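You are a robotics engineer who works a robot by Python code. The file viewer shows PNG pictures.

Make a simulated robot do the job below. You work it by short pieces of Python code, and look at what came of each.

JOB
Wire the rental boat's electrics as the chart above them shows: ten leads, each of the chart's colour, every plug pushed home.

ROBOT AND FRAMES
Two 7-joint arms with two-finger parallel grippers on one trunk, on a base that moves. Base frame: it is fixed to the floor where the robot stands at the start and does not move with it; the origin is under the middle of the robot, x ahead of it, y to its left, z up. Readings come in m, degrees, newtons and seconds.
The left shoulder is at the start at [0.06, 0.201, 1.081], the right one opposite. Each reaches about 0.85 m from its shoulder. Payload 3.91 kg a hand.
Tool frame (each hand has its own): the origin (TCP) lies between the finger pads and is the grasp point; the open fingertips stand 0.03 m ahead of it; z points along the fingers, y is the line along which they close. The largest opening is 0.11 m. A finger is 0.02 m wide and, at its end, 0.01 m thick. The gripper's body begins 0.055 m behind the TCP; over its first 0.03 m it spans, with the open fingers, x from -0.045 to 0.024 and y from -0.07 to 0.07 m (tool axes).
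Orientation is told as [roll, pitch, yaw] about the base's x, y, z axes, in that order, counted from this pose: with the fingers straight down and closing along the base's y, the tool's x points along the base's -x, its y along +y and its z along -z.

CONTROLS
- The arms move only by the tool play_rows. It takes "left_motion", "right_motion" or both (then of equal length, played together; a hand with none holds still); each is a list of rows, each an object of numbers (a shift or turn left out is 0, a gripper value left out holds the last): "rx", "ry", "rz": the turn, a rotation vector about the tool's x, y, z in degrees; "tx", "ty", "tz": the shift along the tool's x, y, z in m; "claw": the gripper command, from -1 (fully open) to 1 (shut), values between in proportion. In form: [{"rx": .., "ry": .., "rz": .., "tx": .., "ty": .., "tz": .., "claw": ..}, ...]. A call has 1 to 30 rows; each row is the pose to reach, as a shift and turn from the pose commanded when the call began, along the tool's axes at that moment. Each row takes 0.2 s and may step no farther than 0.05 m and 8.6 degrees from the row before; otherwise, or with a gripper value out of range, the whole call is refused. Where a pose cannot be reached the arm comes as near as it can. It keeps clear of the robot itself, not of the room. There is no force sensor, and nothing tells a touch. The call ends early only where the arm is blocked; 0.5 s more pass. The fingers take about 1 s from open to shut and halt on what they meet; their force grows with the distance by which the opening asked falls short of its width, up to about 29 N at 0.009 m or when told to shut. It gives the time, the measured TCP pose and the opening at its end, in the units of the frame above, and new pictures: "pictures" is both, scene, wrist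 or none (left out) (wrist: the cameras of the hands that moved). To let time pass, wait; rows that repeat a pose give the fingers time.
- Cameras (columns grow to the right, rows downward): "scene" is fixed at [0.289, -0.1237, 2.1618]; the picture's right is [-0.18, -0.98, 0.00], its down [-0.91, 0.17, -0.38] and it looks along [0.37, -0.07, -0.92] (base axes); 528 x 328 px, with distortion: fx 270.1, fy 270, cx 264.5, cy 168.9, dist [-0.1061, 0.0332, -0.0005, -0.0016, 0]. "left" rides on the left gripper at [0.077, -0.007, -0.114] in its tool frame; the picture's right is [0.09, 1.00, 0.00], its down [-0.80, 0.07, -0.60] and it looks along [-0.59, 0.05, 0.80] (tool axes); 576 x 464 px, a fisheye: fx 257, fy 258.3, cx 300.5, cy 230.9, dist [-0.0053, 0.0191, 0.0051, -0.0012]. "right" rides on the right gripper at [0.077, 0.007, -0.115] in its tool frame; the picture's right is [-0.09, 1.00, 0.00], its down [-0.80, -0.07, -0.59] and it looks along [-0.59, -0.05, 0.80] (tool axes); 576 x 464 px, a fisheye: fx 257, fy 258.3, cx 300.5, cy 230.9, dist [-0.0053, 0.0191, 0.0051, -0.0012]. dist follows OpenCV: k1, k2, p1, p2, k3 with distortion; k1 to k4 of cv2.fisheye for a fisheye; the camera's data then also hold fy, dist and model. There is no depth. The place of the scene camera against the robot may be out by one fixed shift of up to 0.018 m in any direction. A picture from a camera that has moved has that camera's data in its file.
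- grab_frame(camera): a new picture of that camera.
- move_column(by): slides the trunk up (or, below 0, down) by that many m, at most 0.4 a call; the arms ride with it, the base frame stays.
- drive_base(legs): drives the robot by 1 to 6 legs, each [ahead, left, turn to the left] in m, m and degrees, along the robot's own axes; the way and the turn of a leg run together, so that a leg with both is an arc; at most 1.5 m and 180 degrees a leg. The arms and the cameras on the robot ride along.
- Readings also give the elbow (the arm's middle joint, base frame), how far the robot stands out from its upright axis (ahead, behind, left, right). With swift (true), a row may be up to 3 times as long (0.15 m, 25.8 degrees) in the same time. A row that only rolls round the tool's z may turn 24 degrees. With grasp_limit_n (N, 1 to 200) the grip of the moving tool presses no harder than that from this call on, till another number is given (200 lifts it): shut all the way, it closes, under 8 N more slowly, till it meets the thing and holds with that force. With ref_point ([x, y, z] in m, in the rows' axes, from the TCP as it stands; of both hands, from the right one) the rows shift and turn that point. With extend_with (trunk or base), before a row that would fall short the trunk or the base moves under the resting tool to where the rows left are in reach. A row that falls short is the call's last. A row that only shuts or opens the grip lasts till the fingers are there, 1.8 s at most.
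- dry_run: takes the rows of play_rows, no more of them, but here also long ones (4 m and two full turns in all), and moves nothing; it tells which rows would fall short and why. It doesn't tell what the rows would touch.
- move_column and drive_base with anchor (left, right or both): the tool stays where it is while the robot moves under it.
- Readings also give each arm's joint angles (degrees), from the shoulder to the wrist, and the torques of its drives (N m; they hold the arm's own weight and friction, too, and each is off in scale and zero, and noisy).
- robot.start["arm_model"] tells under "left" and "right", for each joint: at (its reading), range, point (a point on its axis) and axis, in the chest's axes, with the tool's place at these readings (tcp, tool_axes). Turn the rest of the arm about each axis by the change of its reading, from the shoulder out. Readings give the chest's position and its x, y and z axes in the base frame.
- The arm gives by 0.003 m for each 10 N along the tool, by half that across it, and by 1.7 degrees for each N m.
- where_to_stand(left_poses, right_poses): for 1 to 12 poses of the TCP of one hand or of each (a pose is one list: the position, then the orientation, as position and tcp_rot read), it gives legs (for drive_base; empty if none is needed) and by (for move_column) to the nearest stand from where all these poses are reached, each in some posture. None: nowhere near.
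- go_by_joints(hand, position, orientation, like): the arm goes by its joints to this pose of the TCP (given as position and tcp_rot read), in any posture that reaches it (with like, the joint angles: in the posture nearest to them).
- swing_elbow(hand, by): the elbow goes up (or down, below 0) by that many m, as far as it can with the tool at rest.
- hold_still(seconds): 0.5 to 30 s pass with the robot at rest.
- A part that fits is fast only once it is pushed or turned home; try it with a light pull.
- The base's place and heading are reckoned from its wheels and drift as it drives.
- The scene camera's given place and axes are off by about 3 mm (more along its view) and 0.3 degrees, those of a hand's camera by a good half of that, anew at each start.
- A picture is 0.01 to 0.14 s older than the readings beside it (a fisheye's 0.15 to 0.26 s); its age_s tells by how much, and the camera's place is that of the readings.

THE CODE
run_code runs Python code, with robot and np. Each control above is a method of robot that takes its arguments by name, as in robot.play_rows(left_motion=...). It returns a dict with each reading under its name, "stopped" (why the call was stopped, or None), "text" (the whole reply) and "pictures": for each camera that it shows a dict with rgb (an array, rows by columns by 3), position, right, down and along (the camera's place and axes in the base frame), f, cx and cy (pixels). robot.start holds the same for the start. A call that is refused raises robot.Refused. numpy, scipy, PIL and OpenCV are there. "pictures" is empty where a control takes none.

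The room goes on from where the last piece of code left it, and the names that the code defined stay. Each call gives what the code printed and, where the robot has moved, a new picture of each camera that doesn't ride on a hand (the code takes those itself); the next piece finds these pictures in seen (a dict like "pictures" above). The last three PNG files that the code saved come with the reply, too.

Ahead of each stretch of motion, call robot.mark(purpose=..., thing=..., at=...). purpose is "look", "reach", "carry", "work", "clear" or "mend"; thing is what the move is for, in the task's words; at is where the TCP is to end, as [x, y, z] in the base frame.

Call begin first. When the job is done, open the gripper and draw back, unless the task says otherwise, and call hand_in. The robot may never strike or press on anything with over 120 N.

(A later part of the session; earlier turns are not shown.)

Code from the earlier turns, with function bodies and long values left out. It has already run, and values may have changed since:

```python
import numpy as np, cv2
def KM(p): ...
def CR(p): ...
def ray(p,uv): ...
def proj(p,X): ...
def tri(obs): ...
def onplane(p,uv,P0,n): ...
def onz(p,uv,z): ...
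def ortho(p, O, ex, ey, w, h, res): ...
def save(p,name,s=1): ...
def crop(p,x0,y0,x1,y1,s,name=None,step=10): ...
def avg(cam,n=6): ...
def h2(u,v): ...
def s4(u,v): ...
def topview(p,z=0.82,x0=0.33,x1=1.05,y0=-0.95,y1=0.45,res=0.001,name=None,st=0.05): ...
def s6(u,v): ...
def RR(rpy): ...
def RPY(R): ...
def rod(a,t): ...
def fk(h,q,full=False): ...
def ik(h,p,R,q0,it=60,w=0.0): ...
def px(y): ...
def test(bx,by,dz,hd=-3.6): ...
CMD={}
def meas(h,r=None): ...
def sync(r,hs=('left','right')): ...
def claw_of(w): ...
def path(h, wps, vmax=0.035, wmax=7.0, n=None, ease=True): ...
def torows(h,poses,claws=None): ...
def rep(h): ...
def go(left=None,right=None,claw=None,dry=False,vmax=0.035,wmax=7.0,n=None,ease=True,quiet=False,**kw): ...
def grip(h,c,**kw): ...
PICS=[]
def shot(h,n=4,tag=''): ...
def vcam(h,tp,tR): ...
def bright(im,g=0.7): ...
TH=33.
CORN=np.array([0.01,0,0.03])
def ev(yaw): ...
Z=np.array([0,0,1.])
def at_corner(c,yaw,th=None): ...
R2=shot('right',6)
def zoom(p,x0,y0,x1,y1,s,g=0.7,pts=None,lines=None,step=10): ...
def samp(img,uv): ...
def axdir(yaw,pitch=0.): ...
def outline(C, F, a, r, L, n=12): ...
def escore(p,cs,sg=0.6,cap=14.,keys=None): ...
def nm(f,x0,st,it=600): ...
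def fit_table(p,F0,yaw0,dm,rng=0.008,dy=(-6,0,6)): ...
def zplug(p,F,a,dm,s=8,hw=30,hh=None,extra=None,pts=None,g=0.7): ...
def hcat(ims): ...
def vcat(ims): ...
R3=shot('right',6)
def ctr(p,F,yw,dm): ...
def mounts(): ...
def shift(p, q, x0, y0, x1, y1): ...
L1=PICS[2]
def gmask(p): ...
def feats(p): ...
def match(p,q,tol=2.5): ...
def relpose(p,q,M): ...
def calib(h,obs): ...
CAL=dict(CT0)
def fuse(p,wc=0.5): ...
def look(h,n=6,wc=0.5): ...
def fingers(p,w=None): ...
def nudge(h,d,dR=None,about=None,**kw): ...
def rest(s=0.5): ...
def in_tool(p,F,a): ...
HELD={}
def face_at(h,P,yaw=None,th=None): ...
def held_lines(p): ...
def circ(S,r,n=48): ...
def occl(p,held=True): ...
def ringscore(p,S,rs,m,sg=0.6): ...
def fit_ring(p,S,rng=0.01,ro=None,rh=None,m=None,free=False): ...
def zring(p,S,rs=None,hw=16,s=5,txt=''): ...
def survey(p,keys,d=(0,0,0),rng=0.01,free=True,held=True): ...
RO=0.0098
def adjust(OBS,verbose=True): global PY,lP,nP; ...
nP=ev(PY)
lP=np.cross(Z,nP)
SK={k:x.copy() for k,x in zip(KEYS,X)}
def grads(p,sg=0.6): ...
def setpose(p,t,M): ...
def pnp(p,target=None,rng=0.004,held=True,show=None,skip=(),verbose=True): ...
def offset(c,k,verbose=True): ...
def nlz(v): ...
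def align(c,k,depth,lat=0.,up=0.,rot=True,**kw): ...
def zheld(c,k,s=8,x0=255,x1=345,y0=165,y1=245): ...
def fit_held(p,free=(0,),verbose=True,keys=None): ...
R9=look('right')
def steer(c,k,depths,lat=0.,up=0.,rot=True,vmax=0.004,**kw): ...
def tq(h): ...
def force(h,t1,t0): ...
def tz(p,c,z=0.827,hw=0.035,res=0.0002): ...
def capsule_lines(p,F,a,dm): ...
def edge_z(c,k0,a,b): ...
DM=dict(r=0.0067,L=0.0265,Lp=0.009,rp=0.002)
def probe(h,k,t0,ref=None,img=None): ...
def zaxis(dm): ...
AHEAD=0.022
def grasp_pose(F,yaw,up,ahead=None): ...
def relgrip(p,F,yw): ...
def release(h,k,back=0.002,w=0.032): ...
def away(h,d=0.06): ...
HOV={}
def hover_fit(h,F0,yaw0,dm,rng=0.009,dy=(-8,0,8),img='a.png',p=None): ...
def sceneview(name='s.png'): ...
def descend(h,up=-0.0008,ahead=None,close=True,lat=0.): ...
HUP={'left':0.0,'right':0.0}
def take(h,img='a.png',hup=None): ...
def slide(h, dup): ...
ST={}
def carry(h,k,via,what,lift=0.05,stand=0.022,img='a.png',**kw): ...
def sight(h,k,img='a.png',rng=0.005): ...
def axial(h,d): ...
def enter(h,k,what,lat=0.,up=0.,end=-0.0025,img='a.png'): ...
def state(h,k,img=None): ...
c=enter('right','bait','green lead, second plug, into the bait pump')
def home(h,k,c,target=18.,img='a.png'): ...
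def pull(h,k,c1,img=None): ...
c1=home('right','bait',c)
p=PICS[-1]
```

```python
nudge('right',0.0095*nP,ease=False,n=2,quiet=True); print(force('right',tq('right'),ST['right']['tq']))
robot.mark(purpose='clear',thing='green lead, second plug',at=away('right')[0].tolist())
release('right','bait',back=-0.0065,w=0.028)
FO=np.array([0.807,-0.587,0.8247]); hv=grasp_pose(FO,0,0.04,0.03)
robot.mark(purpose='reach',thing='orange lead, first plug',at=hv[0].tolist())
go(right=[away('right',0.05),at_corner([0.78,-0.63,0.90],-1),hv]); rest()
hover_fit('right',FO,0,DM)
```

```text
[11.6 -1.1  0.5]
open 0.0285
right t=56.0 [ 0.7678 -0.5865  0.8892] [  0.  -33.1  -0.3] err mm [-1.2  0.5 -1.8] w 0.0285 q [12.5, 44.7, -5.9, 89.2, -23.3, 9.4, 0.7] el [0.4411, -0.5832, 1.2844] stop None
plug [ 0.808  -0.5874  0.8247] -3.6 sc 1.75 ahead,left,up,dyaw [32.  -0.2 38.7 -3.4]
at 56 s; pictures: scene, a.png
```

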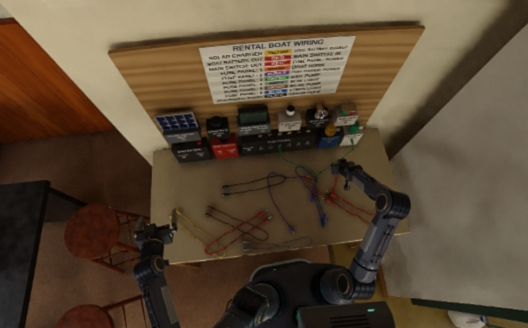

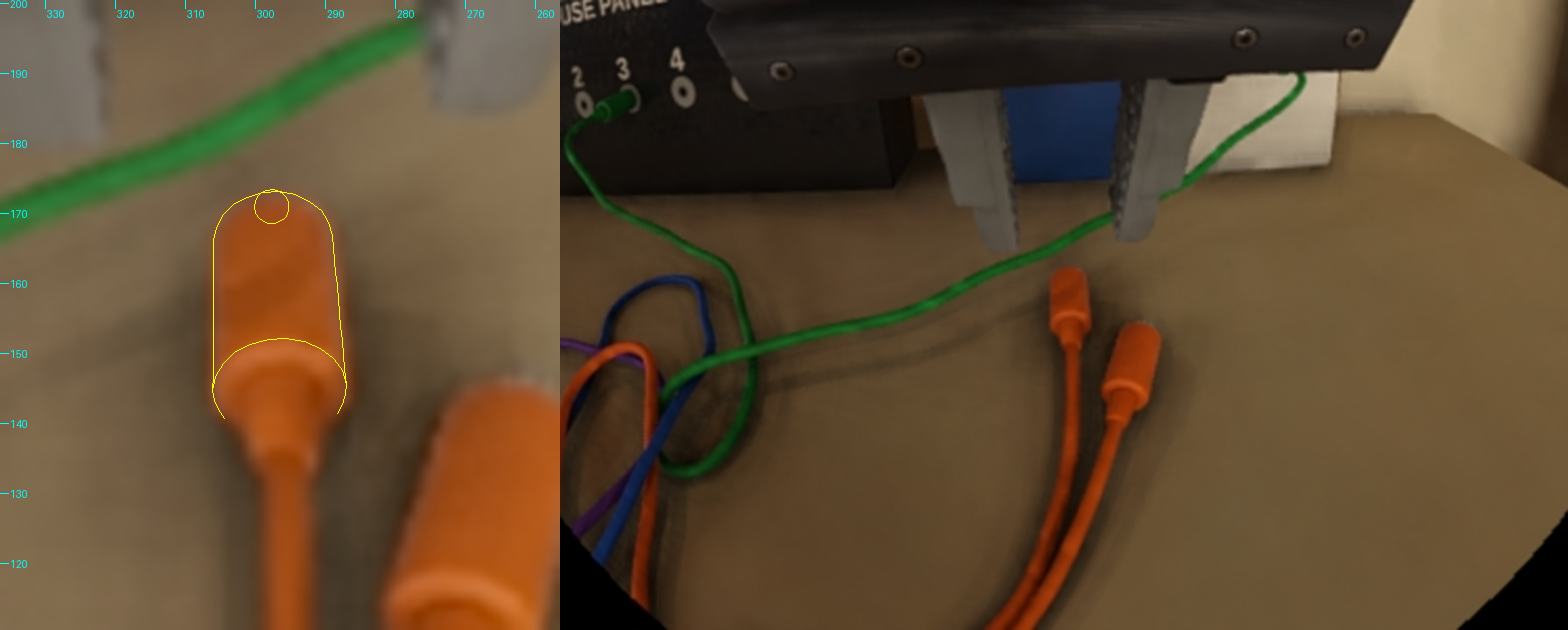

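```python
robot.mark(purpose='reach',thing='orange lead, first plug',at=grasp_pose(HOV['right']['F'],-3,0)[0].tolist())
descend('right',ahead=0.0225); G=take('right')
save(G['rgb'][:300,60:540][::-1,::-1],'b.png',2)
```

```text
force [-0.3  0.4 -1.6]
right t=58.4 [ 0.7777 -0.5836  0.8517] [ -0.3 -33.   -3.4] err mm [-1.   2.8  0.2] w 0.0121 q [9.5, 51.1, -11.1, 86.3, -21.6, 5.6, 4.8] el [0.4717, -0.5674, 1.2653] stop None
force [-1.1  0.4 -1.7]
held fit (0, 1) [-0.17  0.05] sc 1.42 (from 1.42)
held fit (0, 1, 4, 5) [ 0.29  0.03 -0.24 -0.08] sc 1.45 (from 1.42)
held: face from corner [20.3  0.   4.3] corner z 0.8215
at 58 s; pictures: scene, a.png, b.png
```

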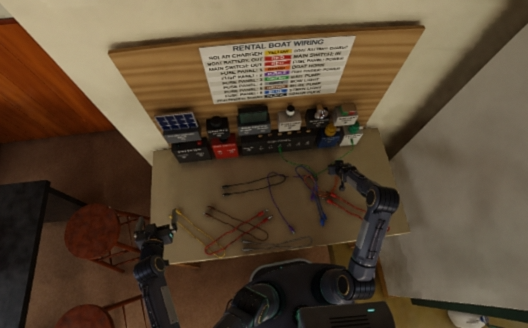

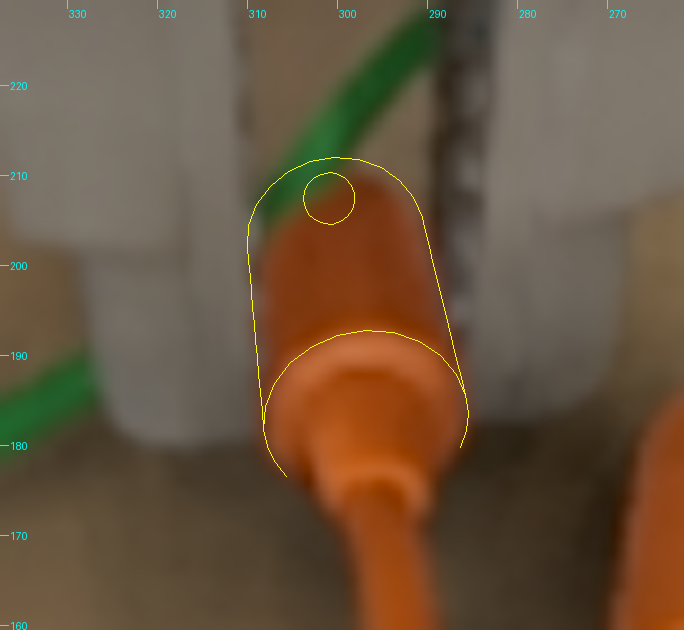

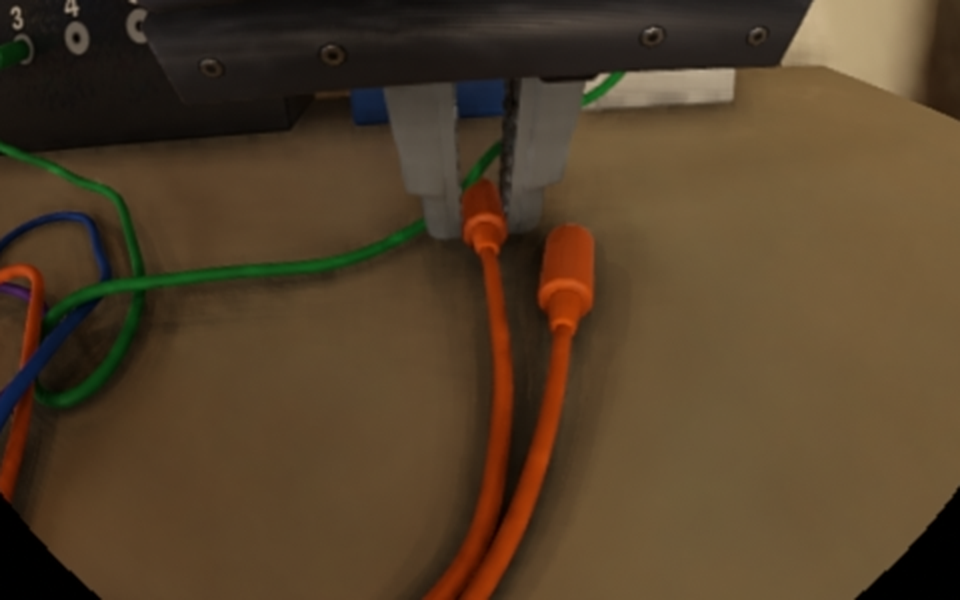

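```python
def facepos(h):
    p,R=CMD[h]; return p+R@HELD[h]['F']
Fp=facepos('right')
c=carry('right','f1',[(*(Fp+[-0.035,0,0.012]),-3),(*(Fp+[-0.04,0.02,0.07]),-3),(0.80,-0.27,0.91,-3)],'orange lead, first plug, to fuse panel 1',lift=0,vmax=0.03)
sceneview()
```

```text
20 rows: every row is in reach
right t=63.0 [ 0.8831 -0.2153  0.915 ] [  0.1 -32.7  -3. ] err mm [-1.2  0.8  1.7] w 0.0121 q [-31.9, 80.9, -30.1, 40.1, -6.0, 40.3, 33.1] el [0.4942, -0.3052, 1.1887] stop None
pnp d [-3.1  0.3 -0.2] [-0.1   0.15 -0.12] sd [0.1 0.1 0.1] swI(-0.1,-0.0) swO(0.1,0.0) fP(0.0,0.0) f1(0.3,-0.1) f2(0.1,-0.0) f4(-0.1,0.1) f5(0.0,-0.0) f6(0.1,0.1) bilge(-0.0,0.1) stern(-0.2,-0.6)
face-socket (in,left,up) mm [-21.97   0.17   0.48] yaw,pitch [ 0.05 -0.33]
held fit (0, 1) [-0.06  0.09] sc 1.26 (from 1.25)
held fit (0, 1, 3) [-1.39  0.14 -1.47] sc 1.26 (from 1.25)
at 63 s; pictures: scene, a.png, s.png
```

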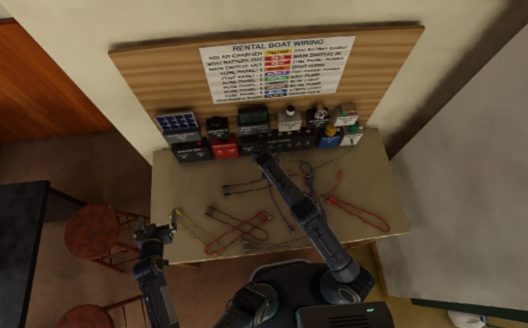

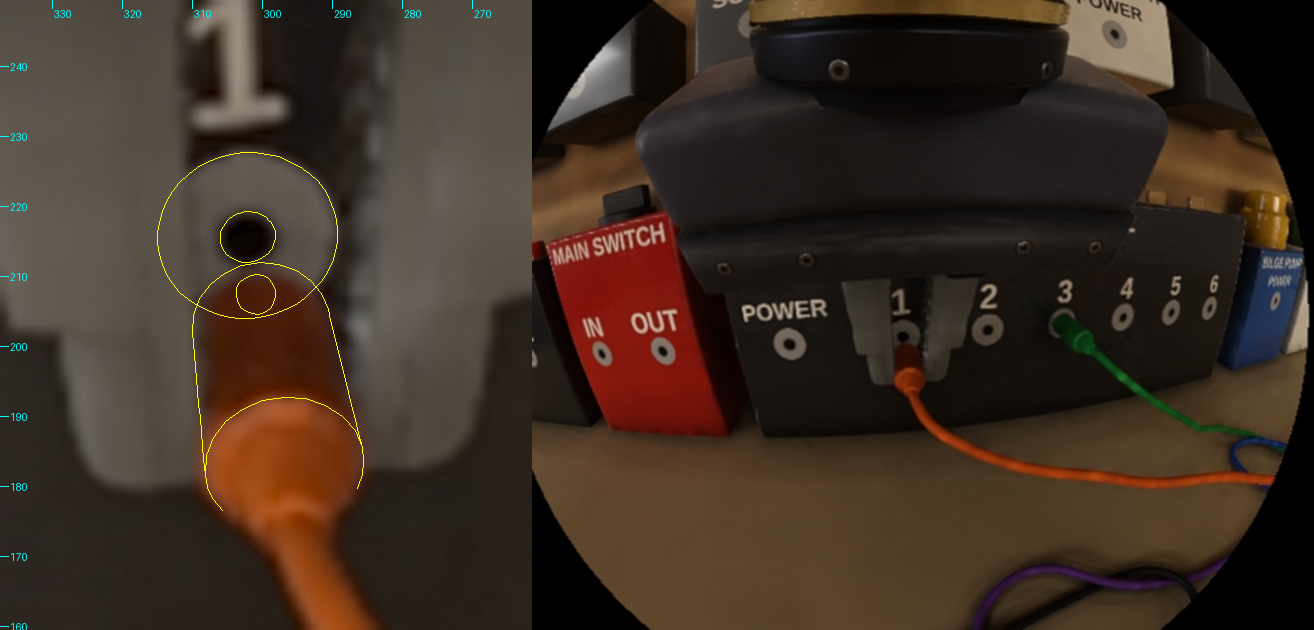

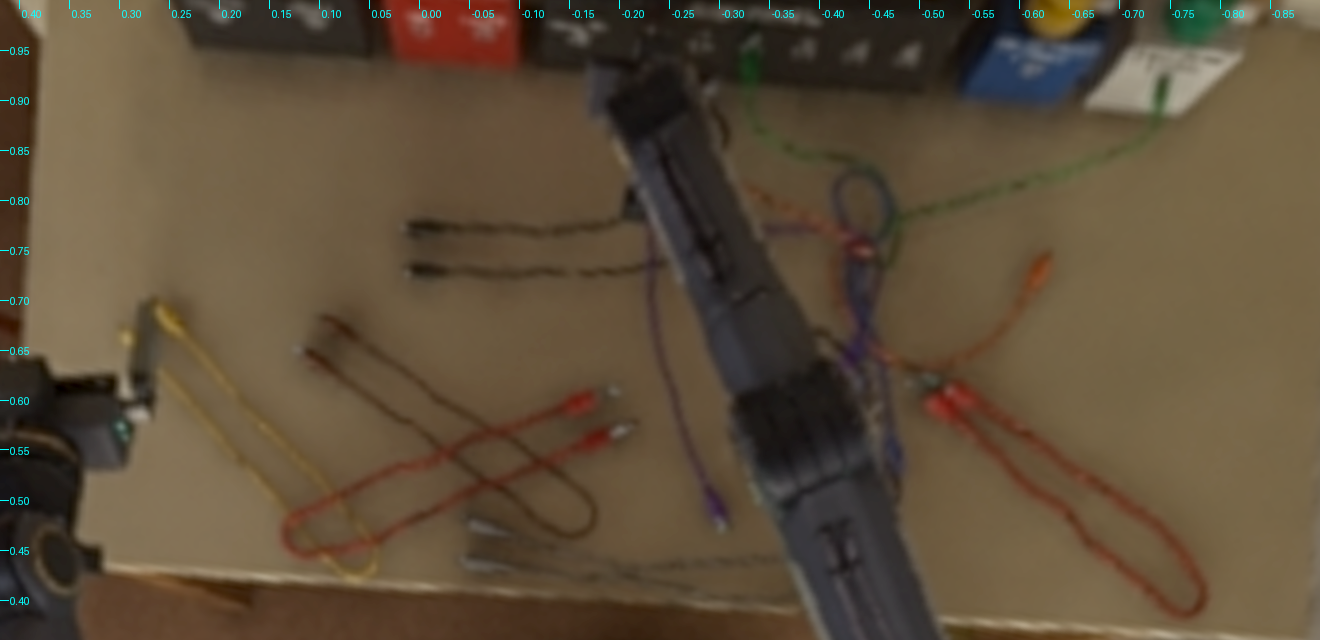

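```python
import matplotlib; matplotlib.use('Agg'); import matplotlib.pyplot as plt
def prof(p,h='right'):
    v=np.arange(170,222,0.25); u=296.5+(v-184)*0.175 if h=='right' else None
    return v,np.mean([samp(p['f32'],np.c_[u+du,v]) for du in (-1.5,-0.5,0.5,1.5)],0)
bp=[p for p in PICS if p['hand']=='right' and abs(p['meas'][0][1]+0.7034)<1e-4][0]
fig,ax=plt.subplots(3,1,figsize=(10,8))
for a,p,t in zip(ax,(R9,bp,ST['right']['p']),('green A','green B','orange')):
    v,c_=prof(p); [a.plot(v,c_[:,i],'rgb'[i]) for i in range(3)]; a.set_title(t); a.set_xticks(np.arange(170,222,2)); a.grid()
plt.tight_layout(); plt.savefig('a.png',dpi=90)
```

```text
Traceback (most recent call last):
  File "code45", line 2, in <module>
    import matplotlib; matplotlib.use('Agg'); import matplotlib.pyplot as plt
    ^^^^^^^^^^^^^^^^^
ModuleNotFoundError: No module named 'matplotlib'
at 63 s; pictures: none, as the robot has not moved
```

```python
bp=[p for p in PICS if p['hand']=='right' and abs(p['meas'][0][1]+0.7034)<1e-4][0]
hcat([zoom(p,282,168,316,222,13,g=0.5,step=2) for p in (R9,bp,ST['right']['p'])]).save('a.png')
```

```text
at 63 s; pictures: a.png
```

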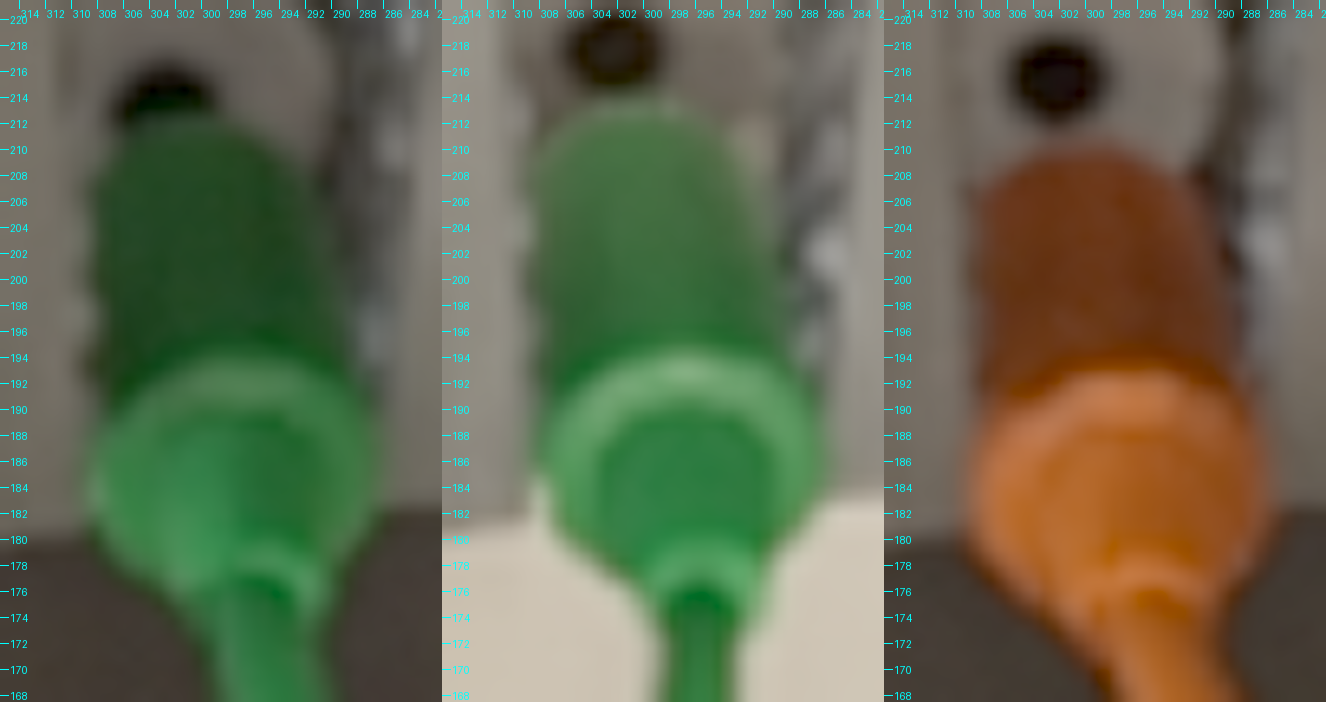

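```python
def set_held(h,ahead,up,pitch=0.):
    H=HELD[h]; H['F']=CORN+RR([0,-TH,0]).T@np.array([ahead,0,up]); H['th']=TH-pitch
set_held('right',0.0203,0.0033,-2.0)
c=ST['right']['c']; zheld(c,'f1',s=7,x0=262,x1=338,y0=160,y1=250).save('b.png'); offset(c,'f1')
c=enter('right','f1','orange lead, first plug, into fuse panel 1',end=-0.003)
```

```text
face-socket (in,left,up) mm [-22.01   0.17  -0.52] yaw,pitch [ 0.05 -2.33]
right t=64.5 [ 0.896  -0.2143  0.9156] [ -0.2 -34.8  -3.2] err mm [-6.2  2.9  2.9] w 0.0121 q [-30.5, 83.5, -30.9, 34.9, -6.4, 41.1, 33.7] el [0.4999, -0.3048, 1.1748] stop None
face-socket [-7.23  0.43  0.97] ang [-0.2 -0.3] force [11.6  2.4 -3.8] n 9 slip [-0.03 -0.18]
at 65 s; pictures: scene, b.png, a.png
```

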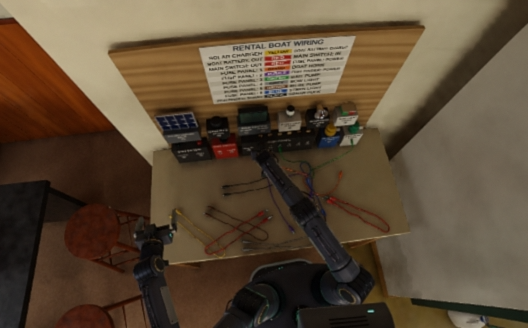

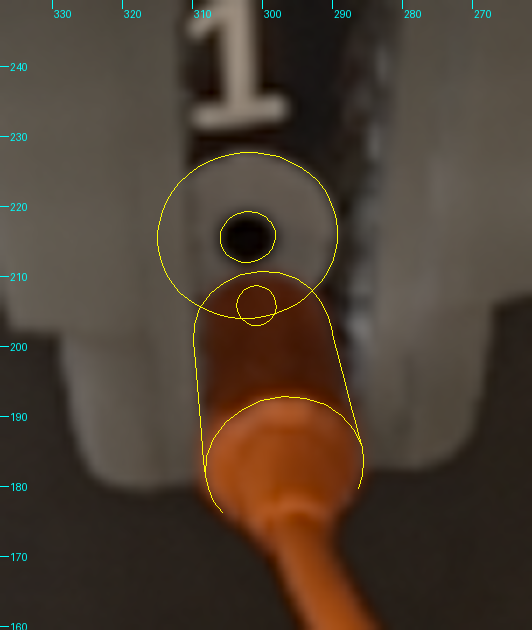

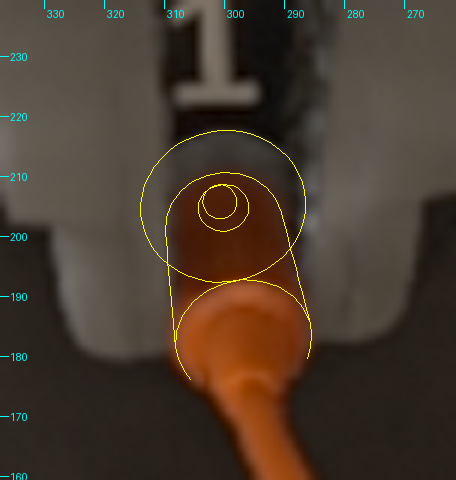

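```python
nudge('right',0.0025*nP+0.0006*Z,ease=False,n=1,quiet=True); rest(); c=state('right','f1','a.png')
```

```text
face-socket [-3.67  0.35  1.  ] ang [-0.18 -0.17] force [ 9.   2.3 -3.7] n 9 slip [ 0.17 -0.16]
at 66 s; pictures: scene, a.png
```

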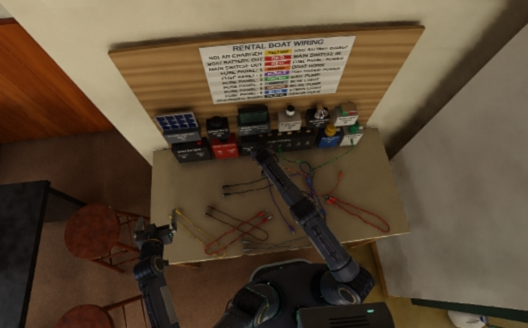

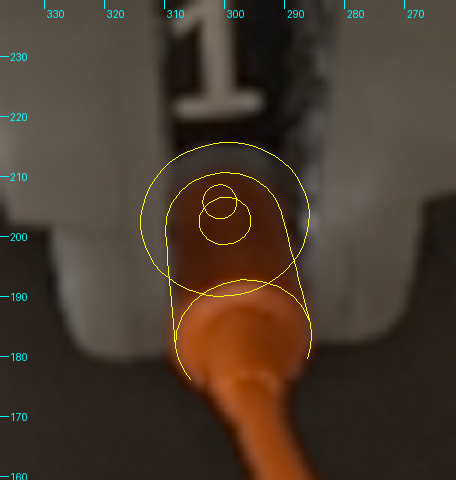

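```python
def home(h,k,c,target=19.,img='a.png'):
    o=c['o']; f=c['force']; d=max(-(o[0]+2.1*o[2]),0)+max(target-f[0],4)*0.00045
    nudge(h,d*nP+Z*np.clip(f[2]+1.5,-3,3)*-0.0003+lP*np.clip(f[1],-3,3)*0,ease=False,n=max(2,int(np.ceil(d/0.003))),quiet=True); rest(); c1=state(h,k,img)
    print('seat gap by the picture %.2f mm'%(-(c1['o'][0]+2.1*c1['o'][2])*1e3)); return c1
def pull(h,k,c1,img=None):
    f=c1['force']; d=(f[0]+3.5)*0.00045
    nudge(h,-d*nP,ease=False,n=3,quiet=True); rest(); c2=state(h,k,img)
    print('moved under the pull %.2f mm'%((c2['o'][0]-c1['o'][0])*1e3)); return c2
c1=home('right','f1',c)
if c1['force'][0]>14 and -(c1['o'][0]+2.1*c1['o'][2])<0.0012: c2=pull('right','f1',c1)
```

```text
face-socket [-3.28  0.42  1.1 ] ang [-0.25 -0.97] force [19.5  3.7 -4.2] n 9 slip [ 0.06 -0.2 ]
seat gap by the picture 0.97 mm
face-socket [-3.45  0.31  1.  ] ang [-0.03  0.23] force [-2.3  0.3 -1.4] n 9 slip [ 0.05 -0.24]
moved under the pull -0.17 mm
at 69 s; pictures: scene, a.png
```

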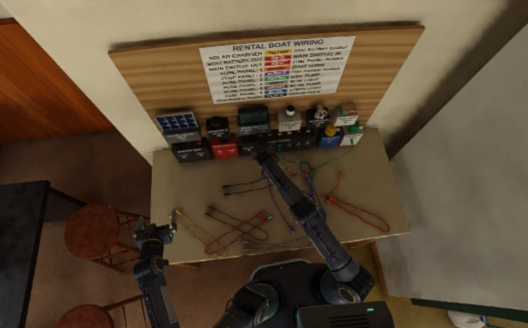

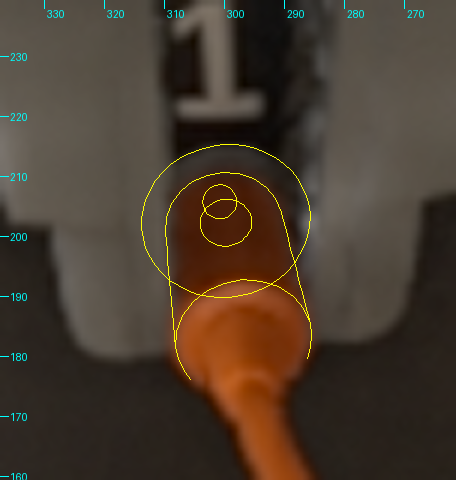

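```python
for F0,yw in (([0.695,0.102],52),([0.66,0.125],52)):
    for p in (L1,R2,R3):
        F,y_,sc=fit_table(p,np.array([*F0,0.8247]),yw,DM,rng=0.008); print(p['id'],F,round(y_,1),round(sc,2))
FB=np.array([0.694,0.103,0.8247]); hv=grasp_pose(FB,53,0.035,0.025)
wps=[away('right',0.06),at_corner([0.76,-0.05,0.93],28),hv]
d=go(right=wps+[grasp_pose(FB,53,0)],dry=True)
```

```text
2 [0.689  0.095  0.8247] 59.4 0.88
5 [0.685  0.0927 0.8247] 56.5 0.91
6 [0.6909 0.0968 0.8247] 60.6 0.96
2 [0.6544 0.1173 0.8247] 60.7 0.93
5 [0.652  0.1157 0.8247] 52.6 1.29
6 [0.6511 0.1116 0.8247] 62.9 1.33
15 rows: every row is in reach
at 69 s; pictures: scene
```

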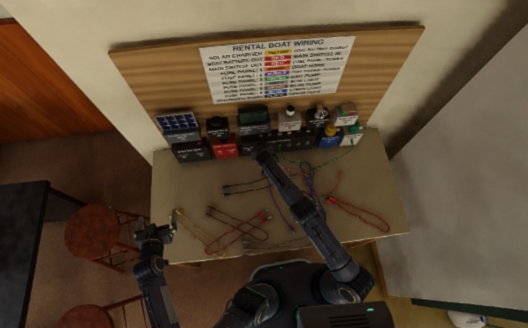

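```python
FB=np.array([0.690,0.098,0.8247]); hv=grasp_pose(FB,58,0.035,0.025)
robot.mark(purpose='clear',thing='orange lead, first plug',at=away('right')[0].tolist())
release('right','f1',back=0.001,w=0.032)
robot.mark(purpose='reach',thing='brown lead, first plug',at=hv[0].tolist())
go(right=[away('right',0.06),at_corner([0.76,-0.05,0.93],30),hv]); rest()
hover_fit('right',FB,58,DM)
```

```text
open 0.032
right t=73.8 [0.6714 0.0721 0.8867] [  0. -33.  58.] err mm [-1.1  2.   0.7] w 0.032 q [-44.3, 82.4, 0.7, 51.1, -13.0, 28.8, -6.3] el [0.4504, -0.2489, 1.2014] stop None
plug [0.6862 0.0976 0.8247] 57.1 sc 1.00 ahead,left,up,dyaw [22.1  1.8 35.8 -0.8]
at 74 s; pictures: scene, a.png
```

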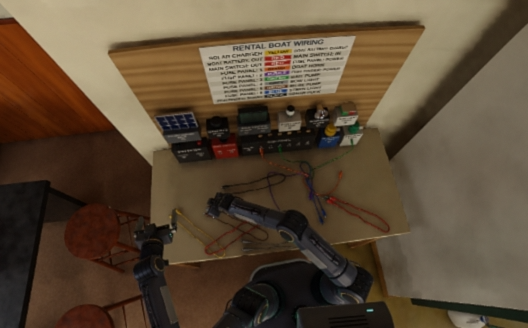

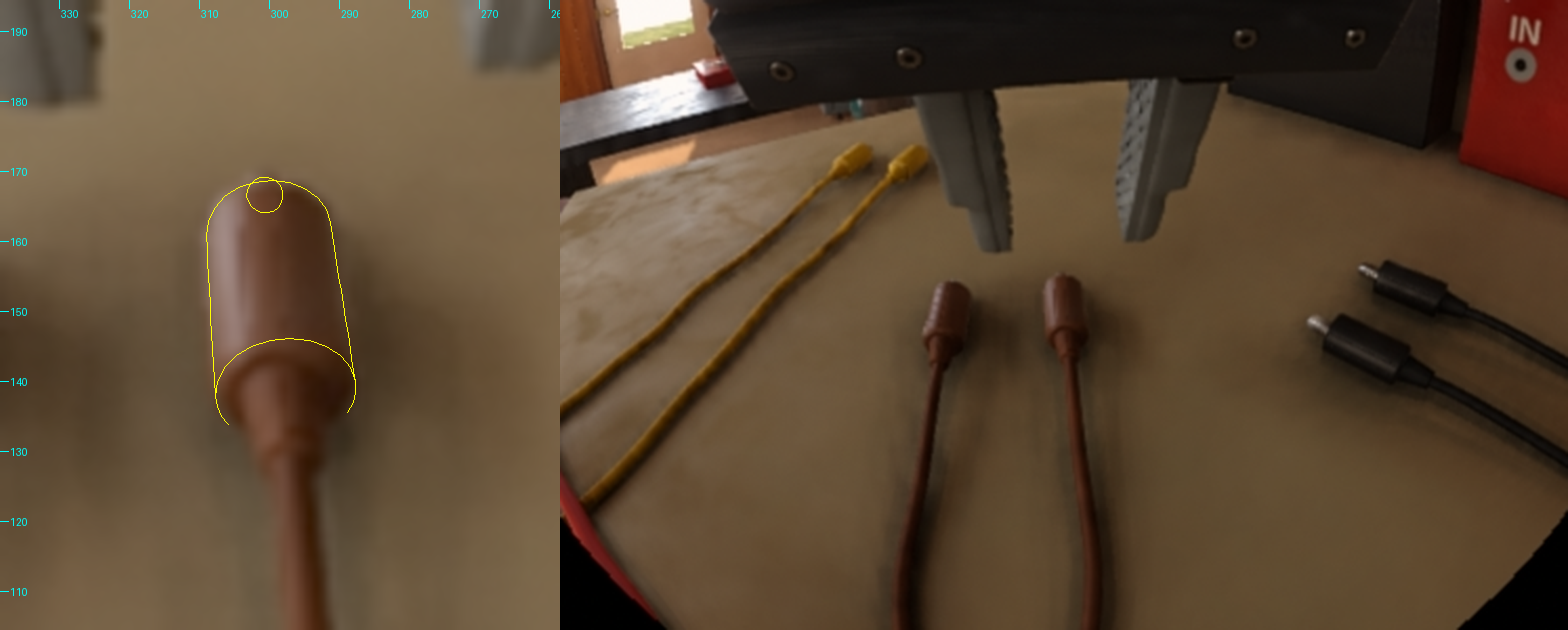

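```python
def take2(h,aim=None,w=0.5,img='a.png'):
    p=take(h,img=img); H=HELD[h]; B=RR([0,-TH,0]).T; a=B.T@(H['F']-CORN); aim=aim or AHEAD
    v=H['F']-B[:,0]*H['dm']['L']/2-CAL[h][0]; k=(v@B[:,2])/(v@B[:,0]); du=(aim-a[0])*k
    print('by the aim the height would be %+.2f mm'%(du*1e3)); slide(h,du*w); return p
robot.mark(purpose='reach',thing='brown lead, first plug',at=grasp_pose(HOV['right']['F'],57,0)[0].tolist())
descend('right',up=-0.0011); G=take2('right')
```

```text
force [ 2.9  1.8 -5.5]
right t=76.3 [0.6709 0.0717 0.8508] [  0.1 -33.1  57.1] err mm [-0.1  0.4  1.7] w 0.0128 q [-44.0, 86.5, -0.2, 49.7, -13.1, 25.9, -5.3] el [0.4518, -0.2413, 1.1788] stop None
force [-0.2  2.8 -5.4]
held fit (0, 1) [0.06 0.39] sc 0.85 (from 0.83)
held fit (0, 1, 4, 5) [-1.2   0.23  0.25 -1.26] sc 0.86 (from 0.83)
held: face from corner [21.6  0.   4.3] corner z 0.8198
by the aim the height would be -0.24 mm
held [21.8  0.   4.2]
at 76 s; pictures: scene, a.png
```

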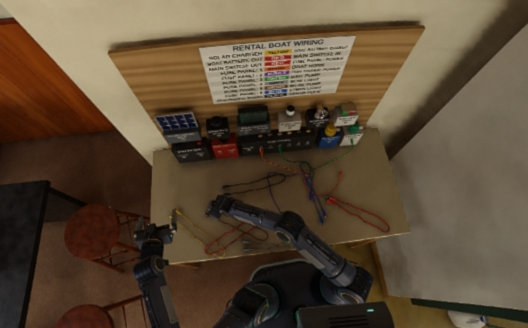

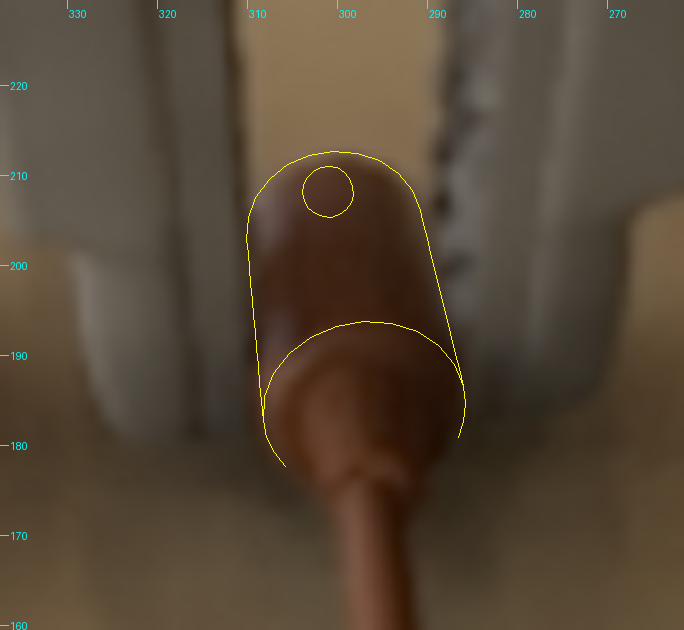

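```python
c=carry('right','f5',[(0.72,-0.10,0.96,30),(0.80,-0.38,0.93,0)],'brown lead, first plug, to fuse panel 5',lift=0.06)
sceneview()
```

```text
21 rows: every row is in reach
right t=80.8 [ 0.8698 -0.4117  0.9136] [ -0.  -33.   -3.1] err mm [-1.5 -0.8 -0.2] w 0.0128 q [-17.4, 62.8, -24.8, 65.1, -6.9, 23.7, 14.3] el [0.4971, -0.4238, 1.2536] stop None
pnp d [-3.   1.1  0.5] [-0.06 -0.09 -0.04] sd [0.1 0.1 0.1] fP(-0.0,-0.0) f2(0.1,0.0) f4(-0.2,-0.0) f5(0.4,0.1) f6(0.1,0.1) bilge(-0.1,-0.0) bow(0.0,-0.0)
face-socket (in,left,up) mm [-23.4    0.49   1.05] yaw,pitch [0.04 0.17]
held fit (0, 1) [-1.86  0.07] sc 0.76 (from 0.70)
held fit (0, 1, 3) [ 0.72 -0.17  2.9 ] sc 0.79 (from 0.70)
at 81 s; pictures: scene, a.png, s.png
```

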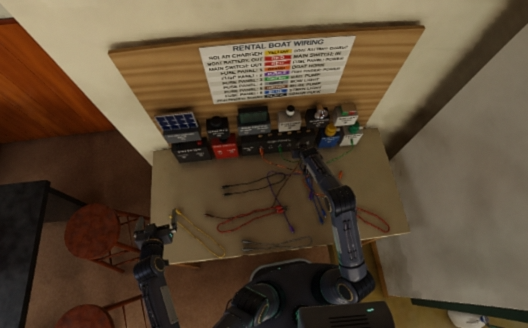

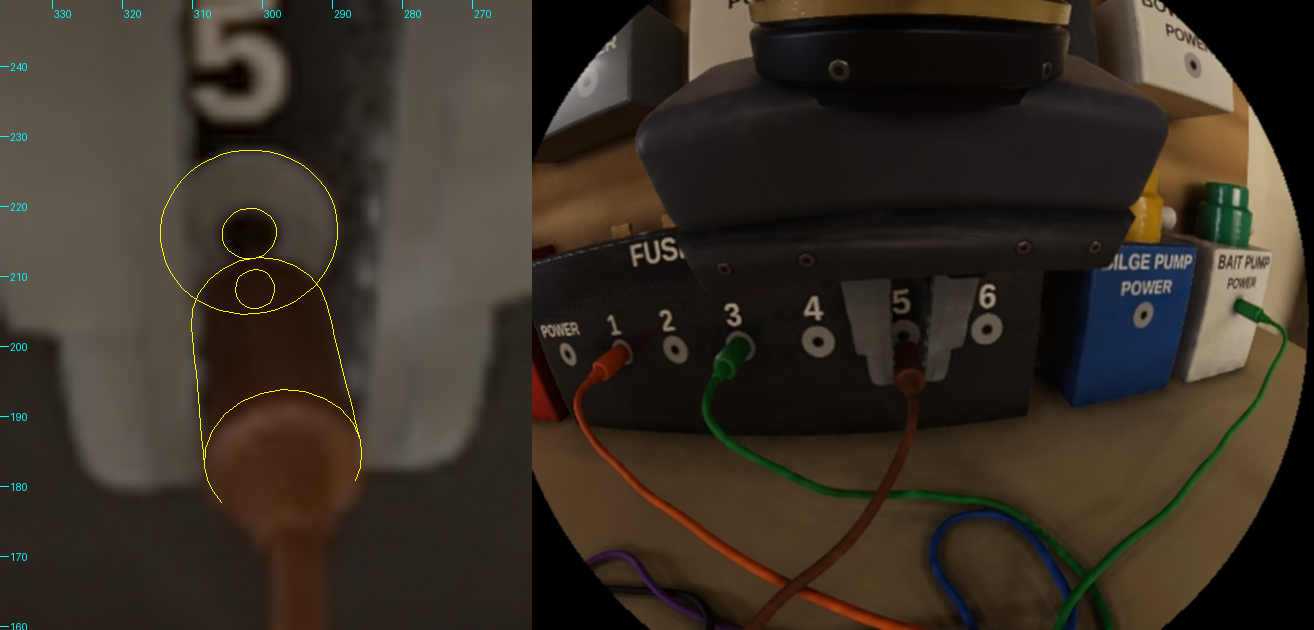

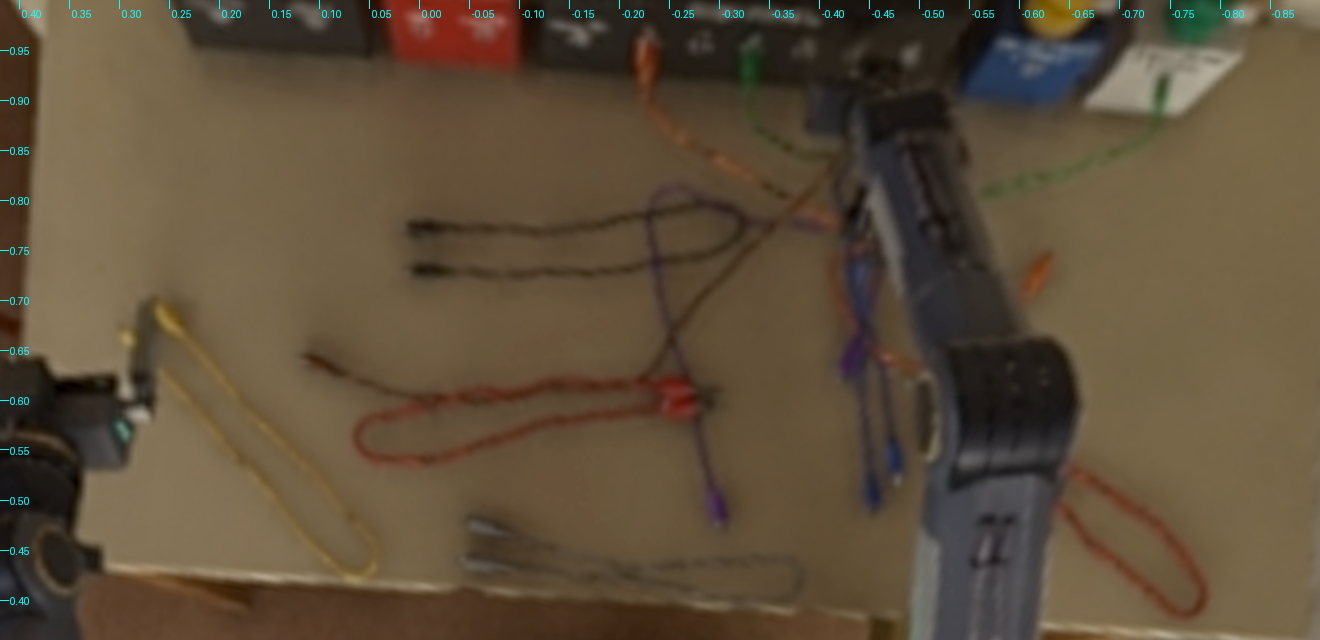

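```python
set_held('right',0.0213,0.0043,1.5); offset(ST['right']['c'],'f5')
def plug_in(h,k,what,end=-0.0025,**kw):
    c=enter(h,k,what,end=end,**kw)
    gap=-(c['o'][0]+2.1*c['o'][2])
    if gap>HELD[h]['dm']['Lp']-0.0018 or c['force'][0]>13.5: print('not sure that it is in'); return c
    c1=home(h,k,c)
    if c1['force'][0]>14 and -(c1['o'][0]+2.1*c1['o'][2])<0.0013: return pull(h,k,c1)
    print('not home yet'); return c1
c=plug_in('right','f5','brown lead, first plug, into fuse panel 5')
```

```text
face-socket (in,left,up) mm [-23.88   0.49   1.17] yaw,pitch [0.04 1.67]
right t=82.5 [ 0.8888 -0.4121  0.9145] [  0.1 -30.6  -3.2] err mm [-4.6  0.5  1. ] w 0.0128 q [-14.6, 66.2, -22.7, 55.6, -6.3, 31.4, 12.5] el [0.5116, -0.4279, 1.2313] stop None
face-socket [-5.63  0.2  -0.48] ang [-0.05 -0.91] force [ 7.3  0.7 -0.2] n 5 slip [-0.02 -0.14]
face-socket [-0.35  0.25 -0.33] ang [-0.05 -2.17] force [20.1  0.5  1.4] n 5 slip [-0.   -0.23]
seat gap by the picture 1.05 mm
face-socket [-0.46  0.21 -0.47] ang [ 0.03 -0.26] force [-1.8 -0.5  0.5] n 5 slip [ 0.08 -0.17]
moved under the pull -0.11 mm
at 86 s; pictures: scene, a.png
```

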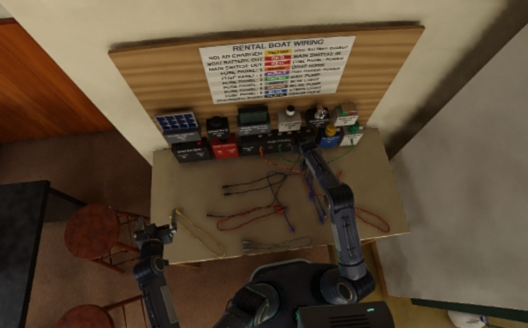

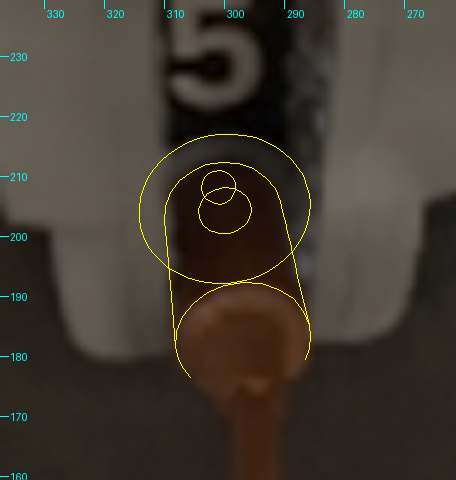

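```python
def seatcheck(c,keys,dms=None,img='a.png',s=9):
    ims=[]; C=np.array(c['position'])
    for k in keys:
        dm=(dms or {}).get(k,DM); g=np.arange(-0.008,0.003,0.0002)
        sc=[escore(c,outline(C,SK[k]+x*nP,nP,dm['r'],dm['L'])) for x in g]; x=g[np.argmax(sc)]
        print(k,'face at %.1f mm, sc %.2f'%(x*1e3,max(sc)))
        u=proj(c,SK[k]-0.012*nP).round().astype(int); x0=int(np.clip(u[0]-26,0,524)); y0=int(np.clip(u[1]-22,0,420))
        ims.append(vcat([zoom(c,x0,y0,x0+52,y0+44,s,g=0.55,step=1000),zoom(c,x0,y0,x0+52,y0+44,s,g=0.55,step=1000,lines=[proj(c,q) for q in outline(C,SK[k],nP,dm['r'],dm['L']).values()]+[proj(c,circ(SK[k],RO))])]))
    hcat(ims).save(img)
seatcheck(ST['right']['c'],['f1','f3','bait'])
p=shot('scene',10); bright(topview(p,z=0.823,x0=0.48,x1=0.72,y0=-0.36,y1=0.16,res=0.0004,st=0.02),0.7).save('s.png')
```

```text
f1 face at 0.2 mm, sc 1.38
f3 face at -0.2 mm, sc 1.27
bait face at 2.0 mm, sc 1.97
at 86 s; pictures: a.png, s.png
```

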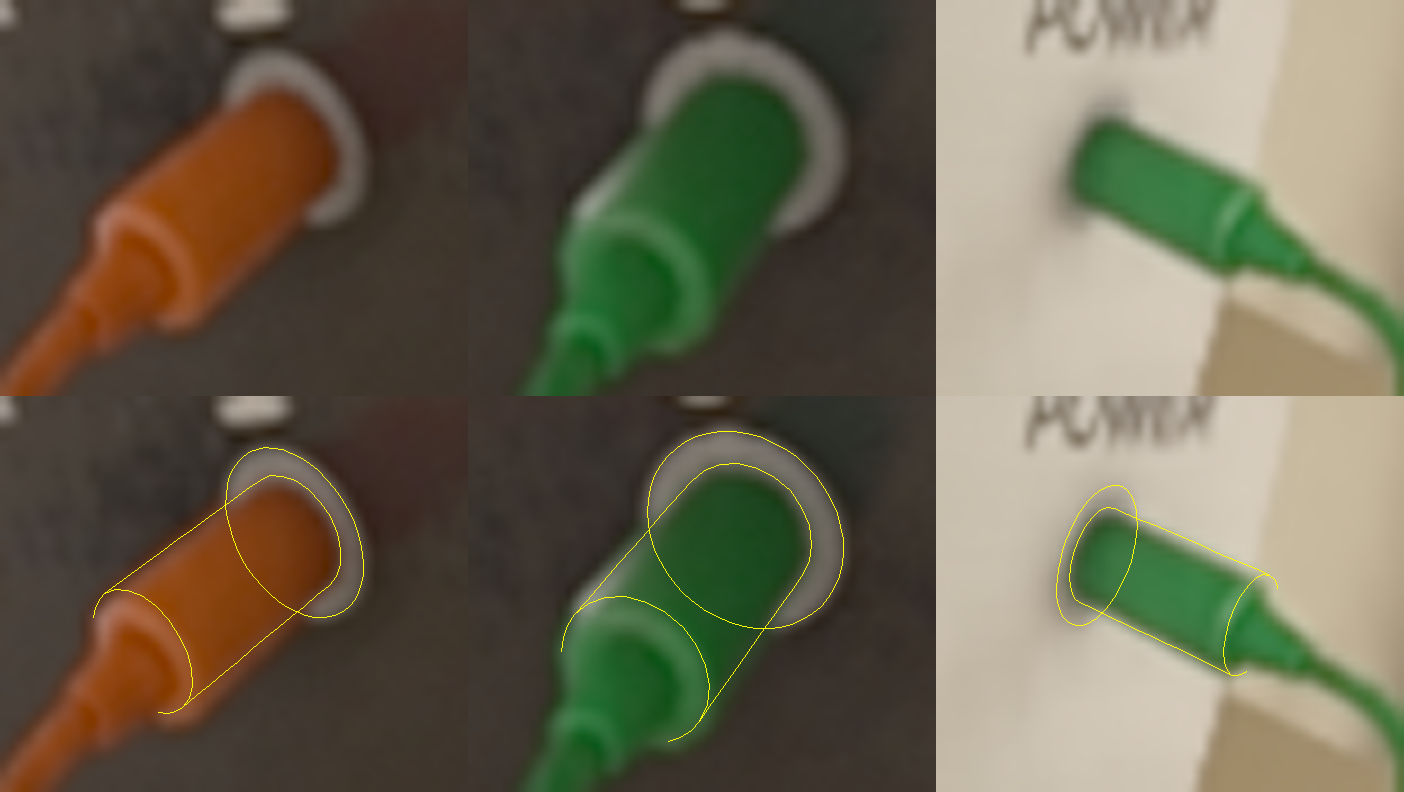

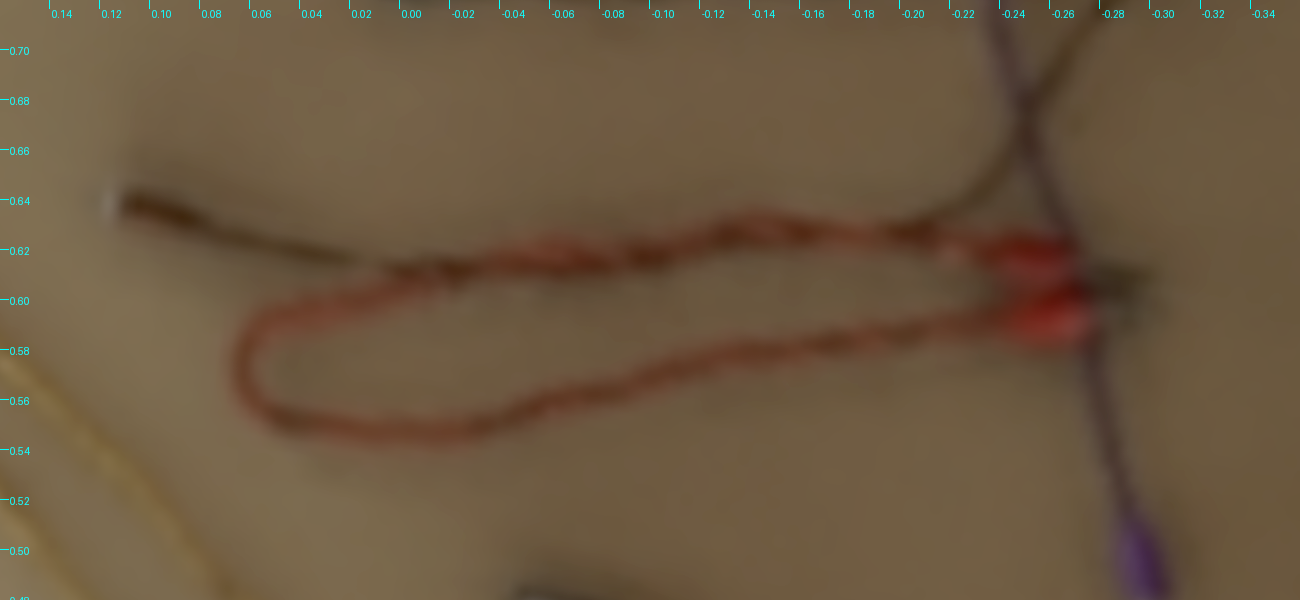

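```python
def pull(h,k,c1,img=None):
    f=c1['force']; d=(f[0]+3.5)*0.00048
    nudge(h,-d*nP,ease=False,n=3,quiet=True); rest(); c2=state(h,k,img)
    print('moved under the pull %.2f mm'%((c2['o'][0]-c1['o'][0])*1e3)); return c2
robot.mark(purpose='clear',thing='brown lead, first plug',at=away('right')[0].tolist())
release('right','f5',back=0.001,w=0.032)
v=at_corner([0.67,-0.24,0.92],70)
robot.mark(purpose='reach',thing='brown lead, second plug',at=v[0].tolist())
go(right=[away('right',0.06),v]); rest()
p=look('right'); RT=p
save(p['rgb'][:270,100:520][::-1,::-1],'a.png',3)
bright(topview(p,z=0.823,x0=0.53,x1=0.71,y0=-0.33,y1=0.14,res=0.0003,st=0.02),0.7).save('b.png')
```

```text
open 0.0316
right t=90.5 [ 0.6667 -0.246   0.9518] [  0.2 -32.8  70. ] err mm [-0.6  1.5  1.2] w 0.0316 q [0.5, 45.7, 21.5, 97.1, -15.4, 27.0, -45.9] el [0.4537, -0.5363, 1.3001] stop None
at 91 s; pictures: scene, a.png, b.png
```

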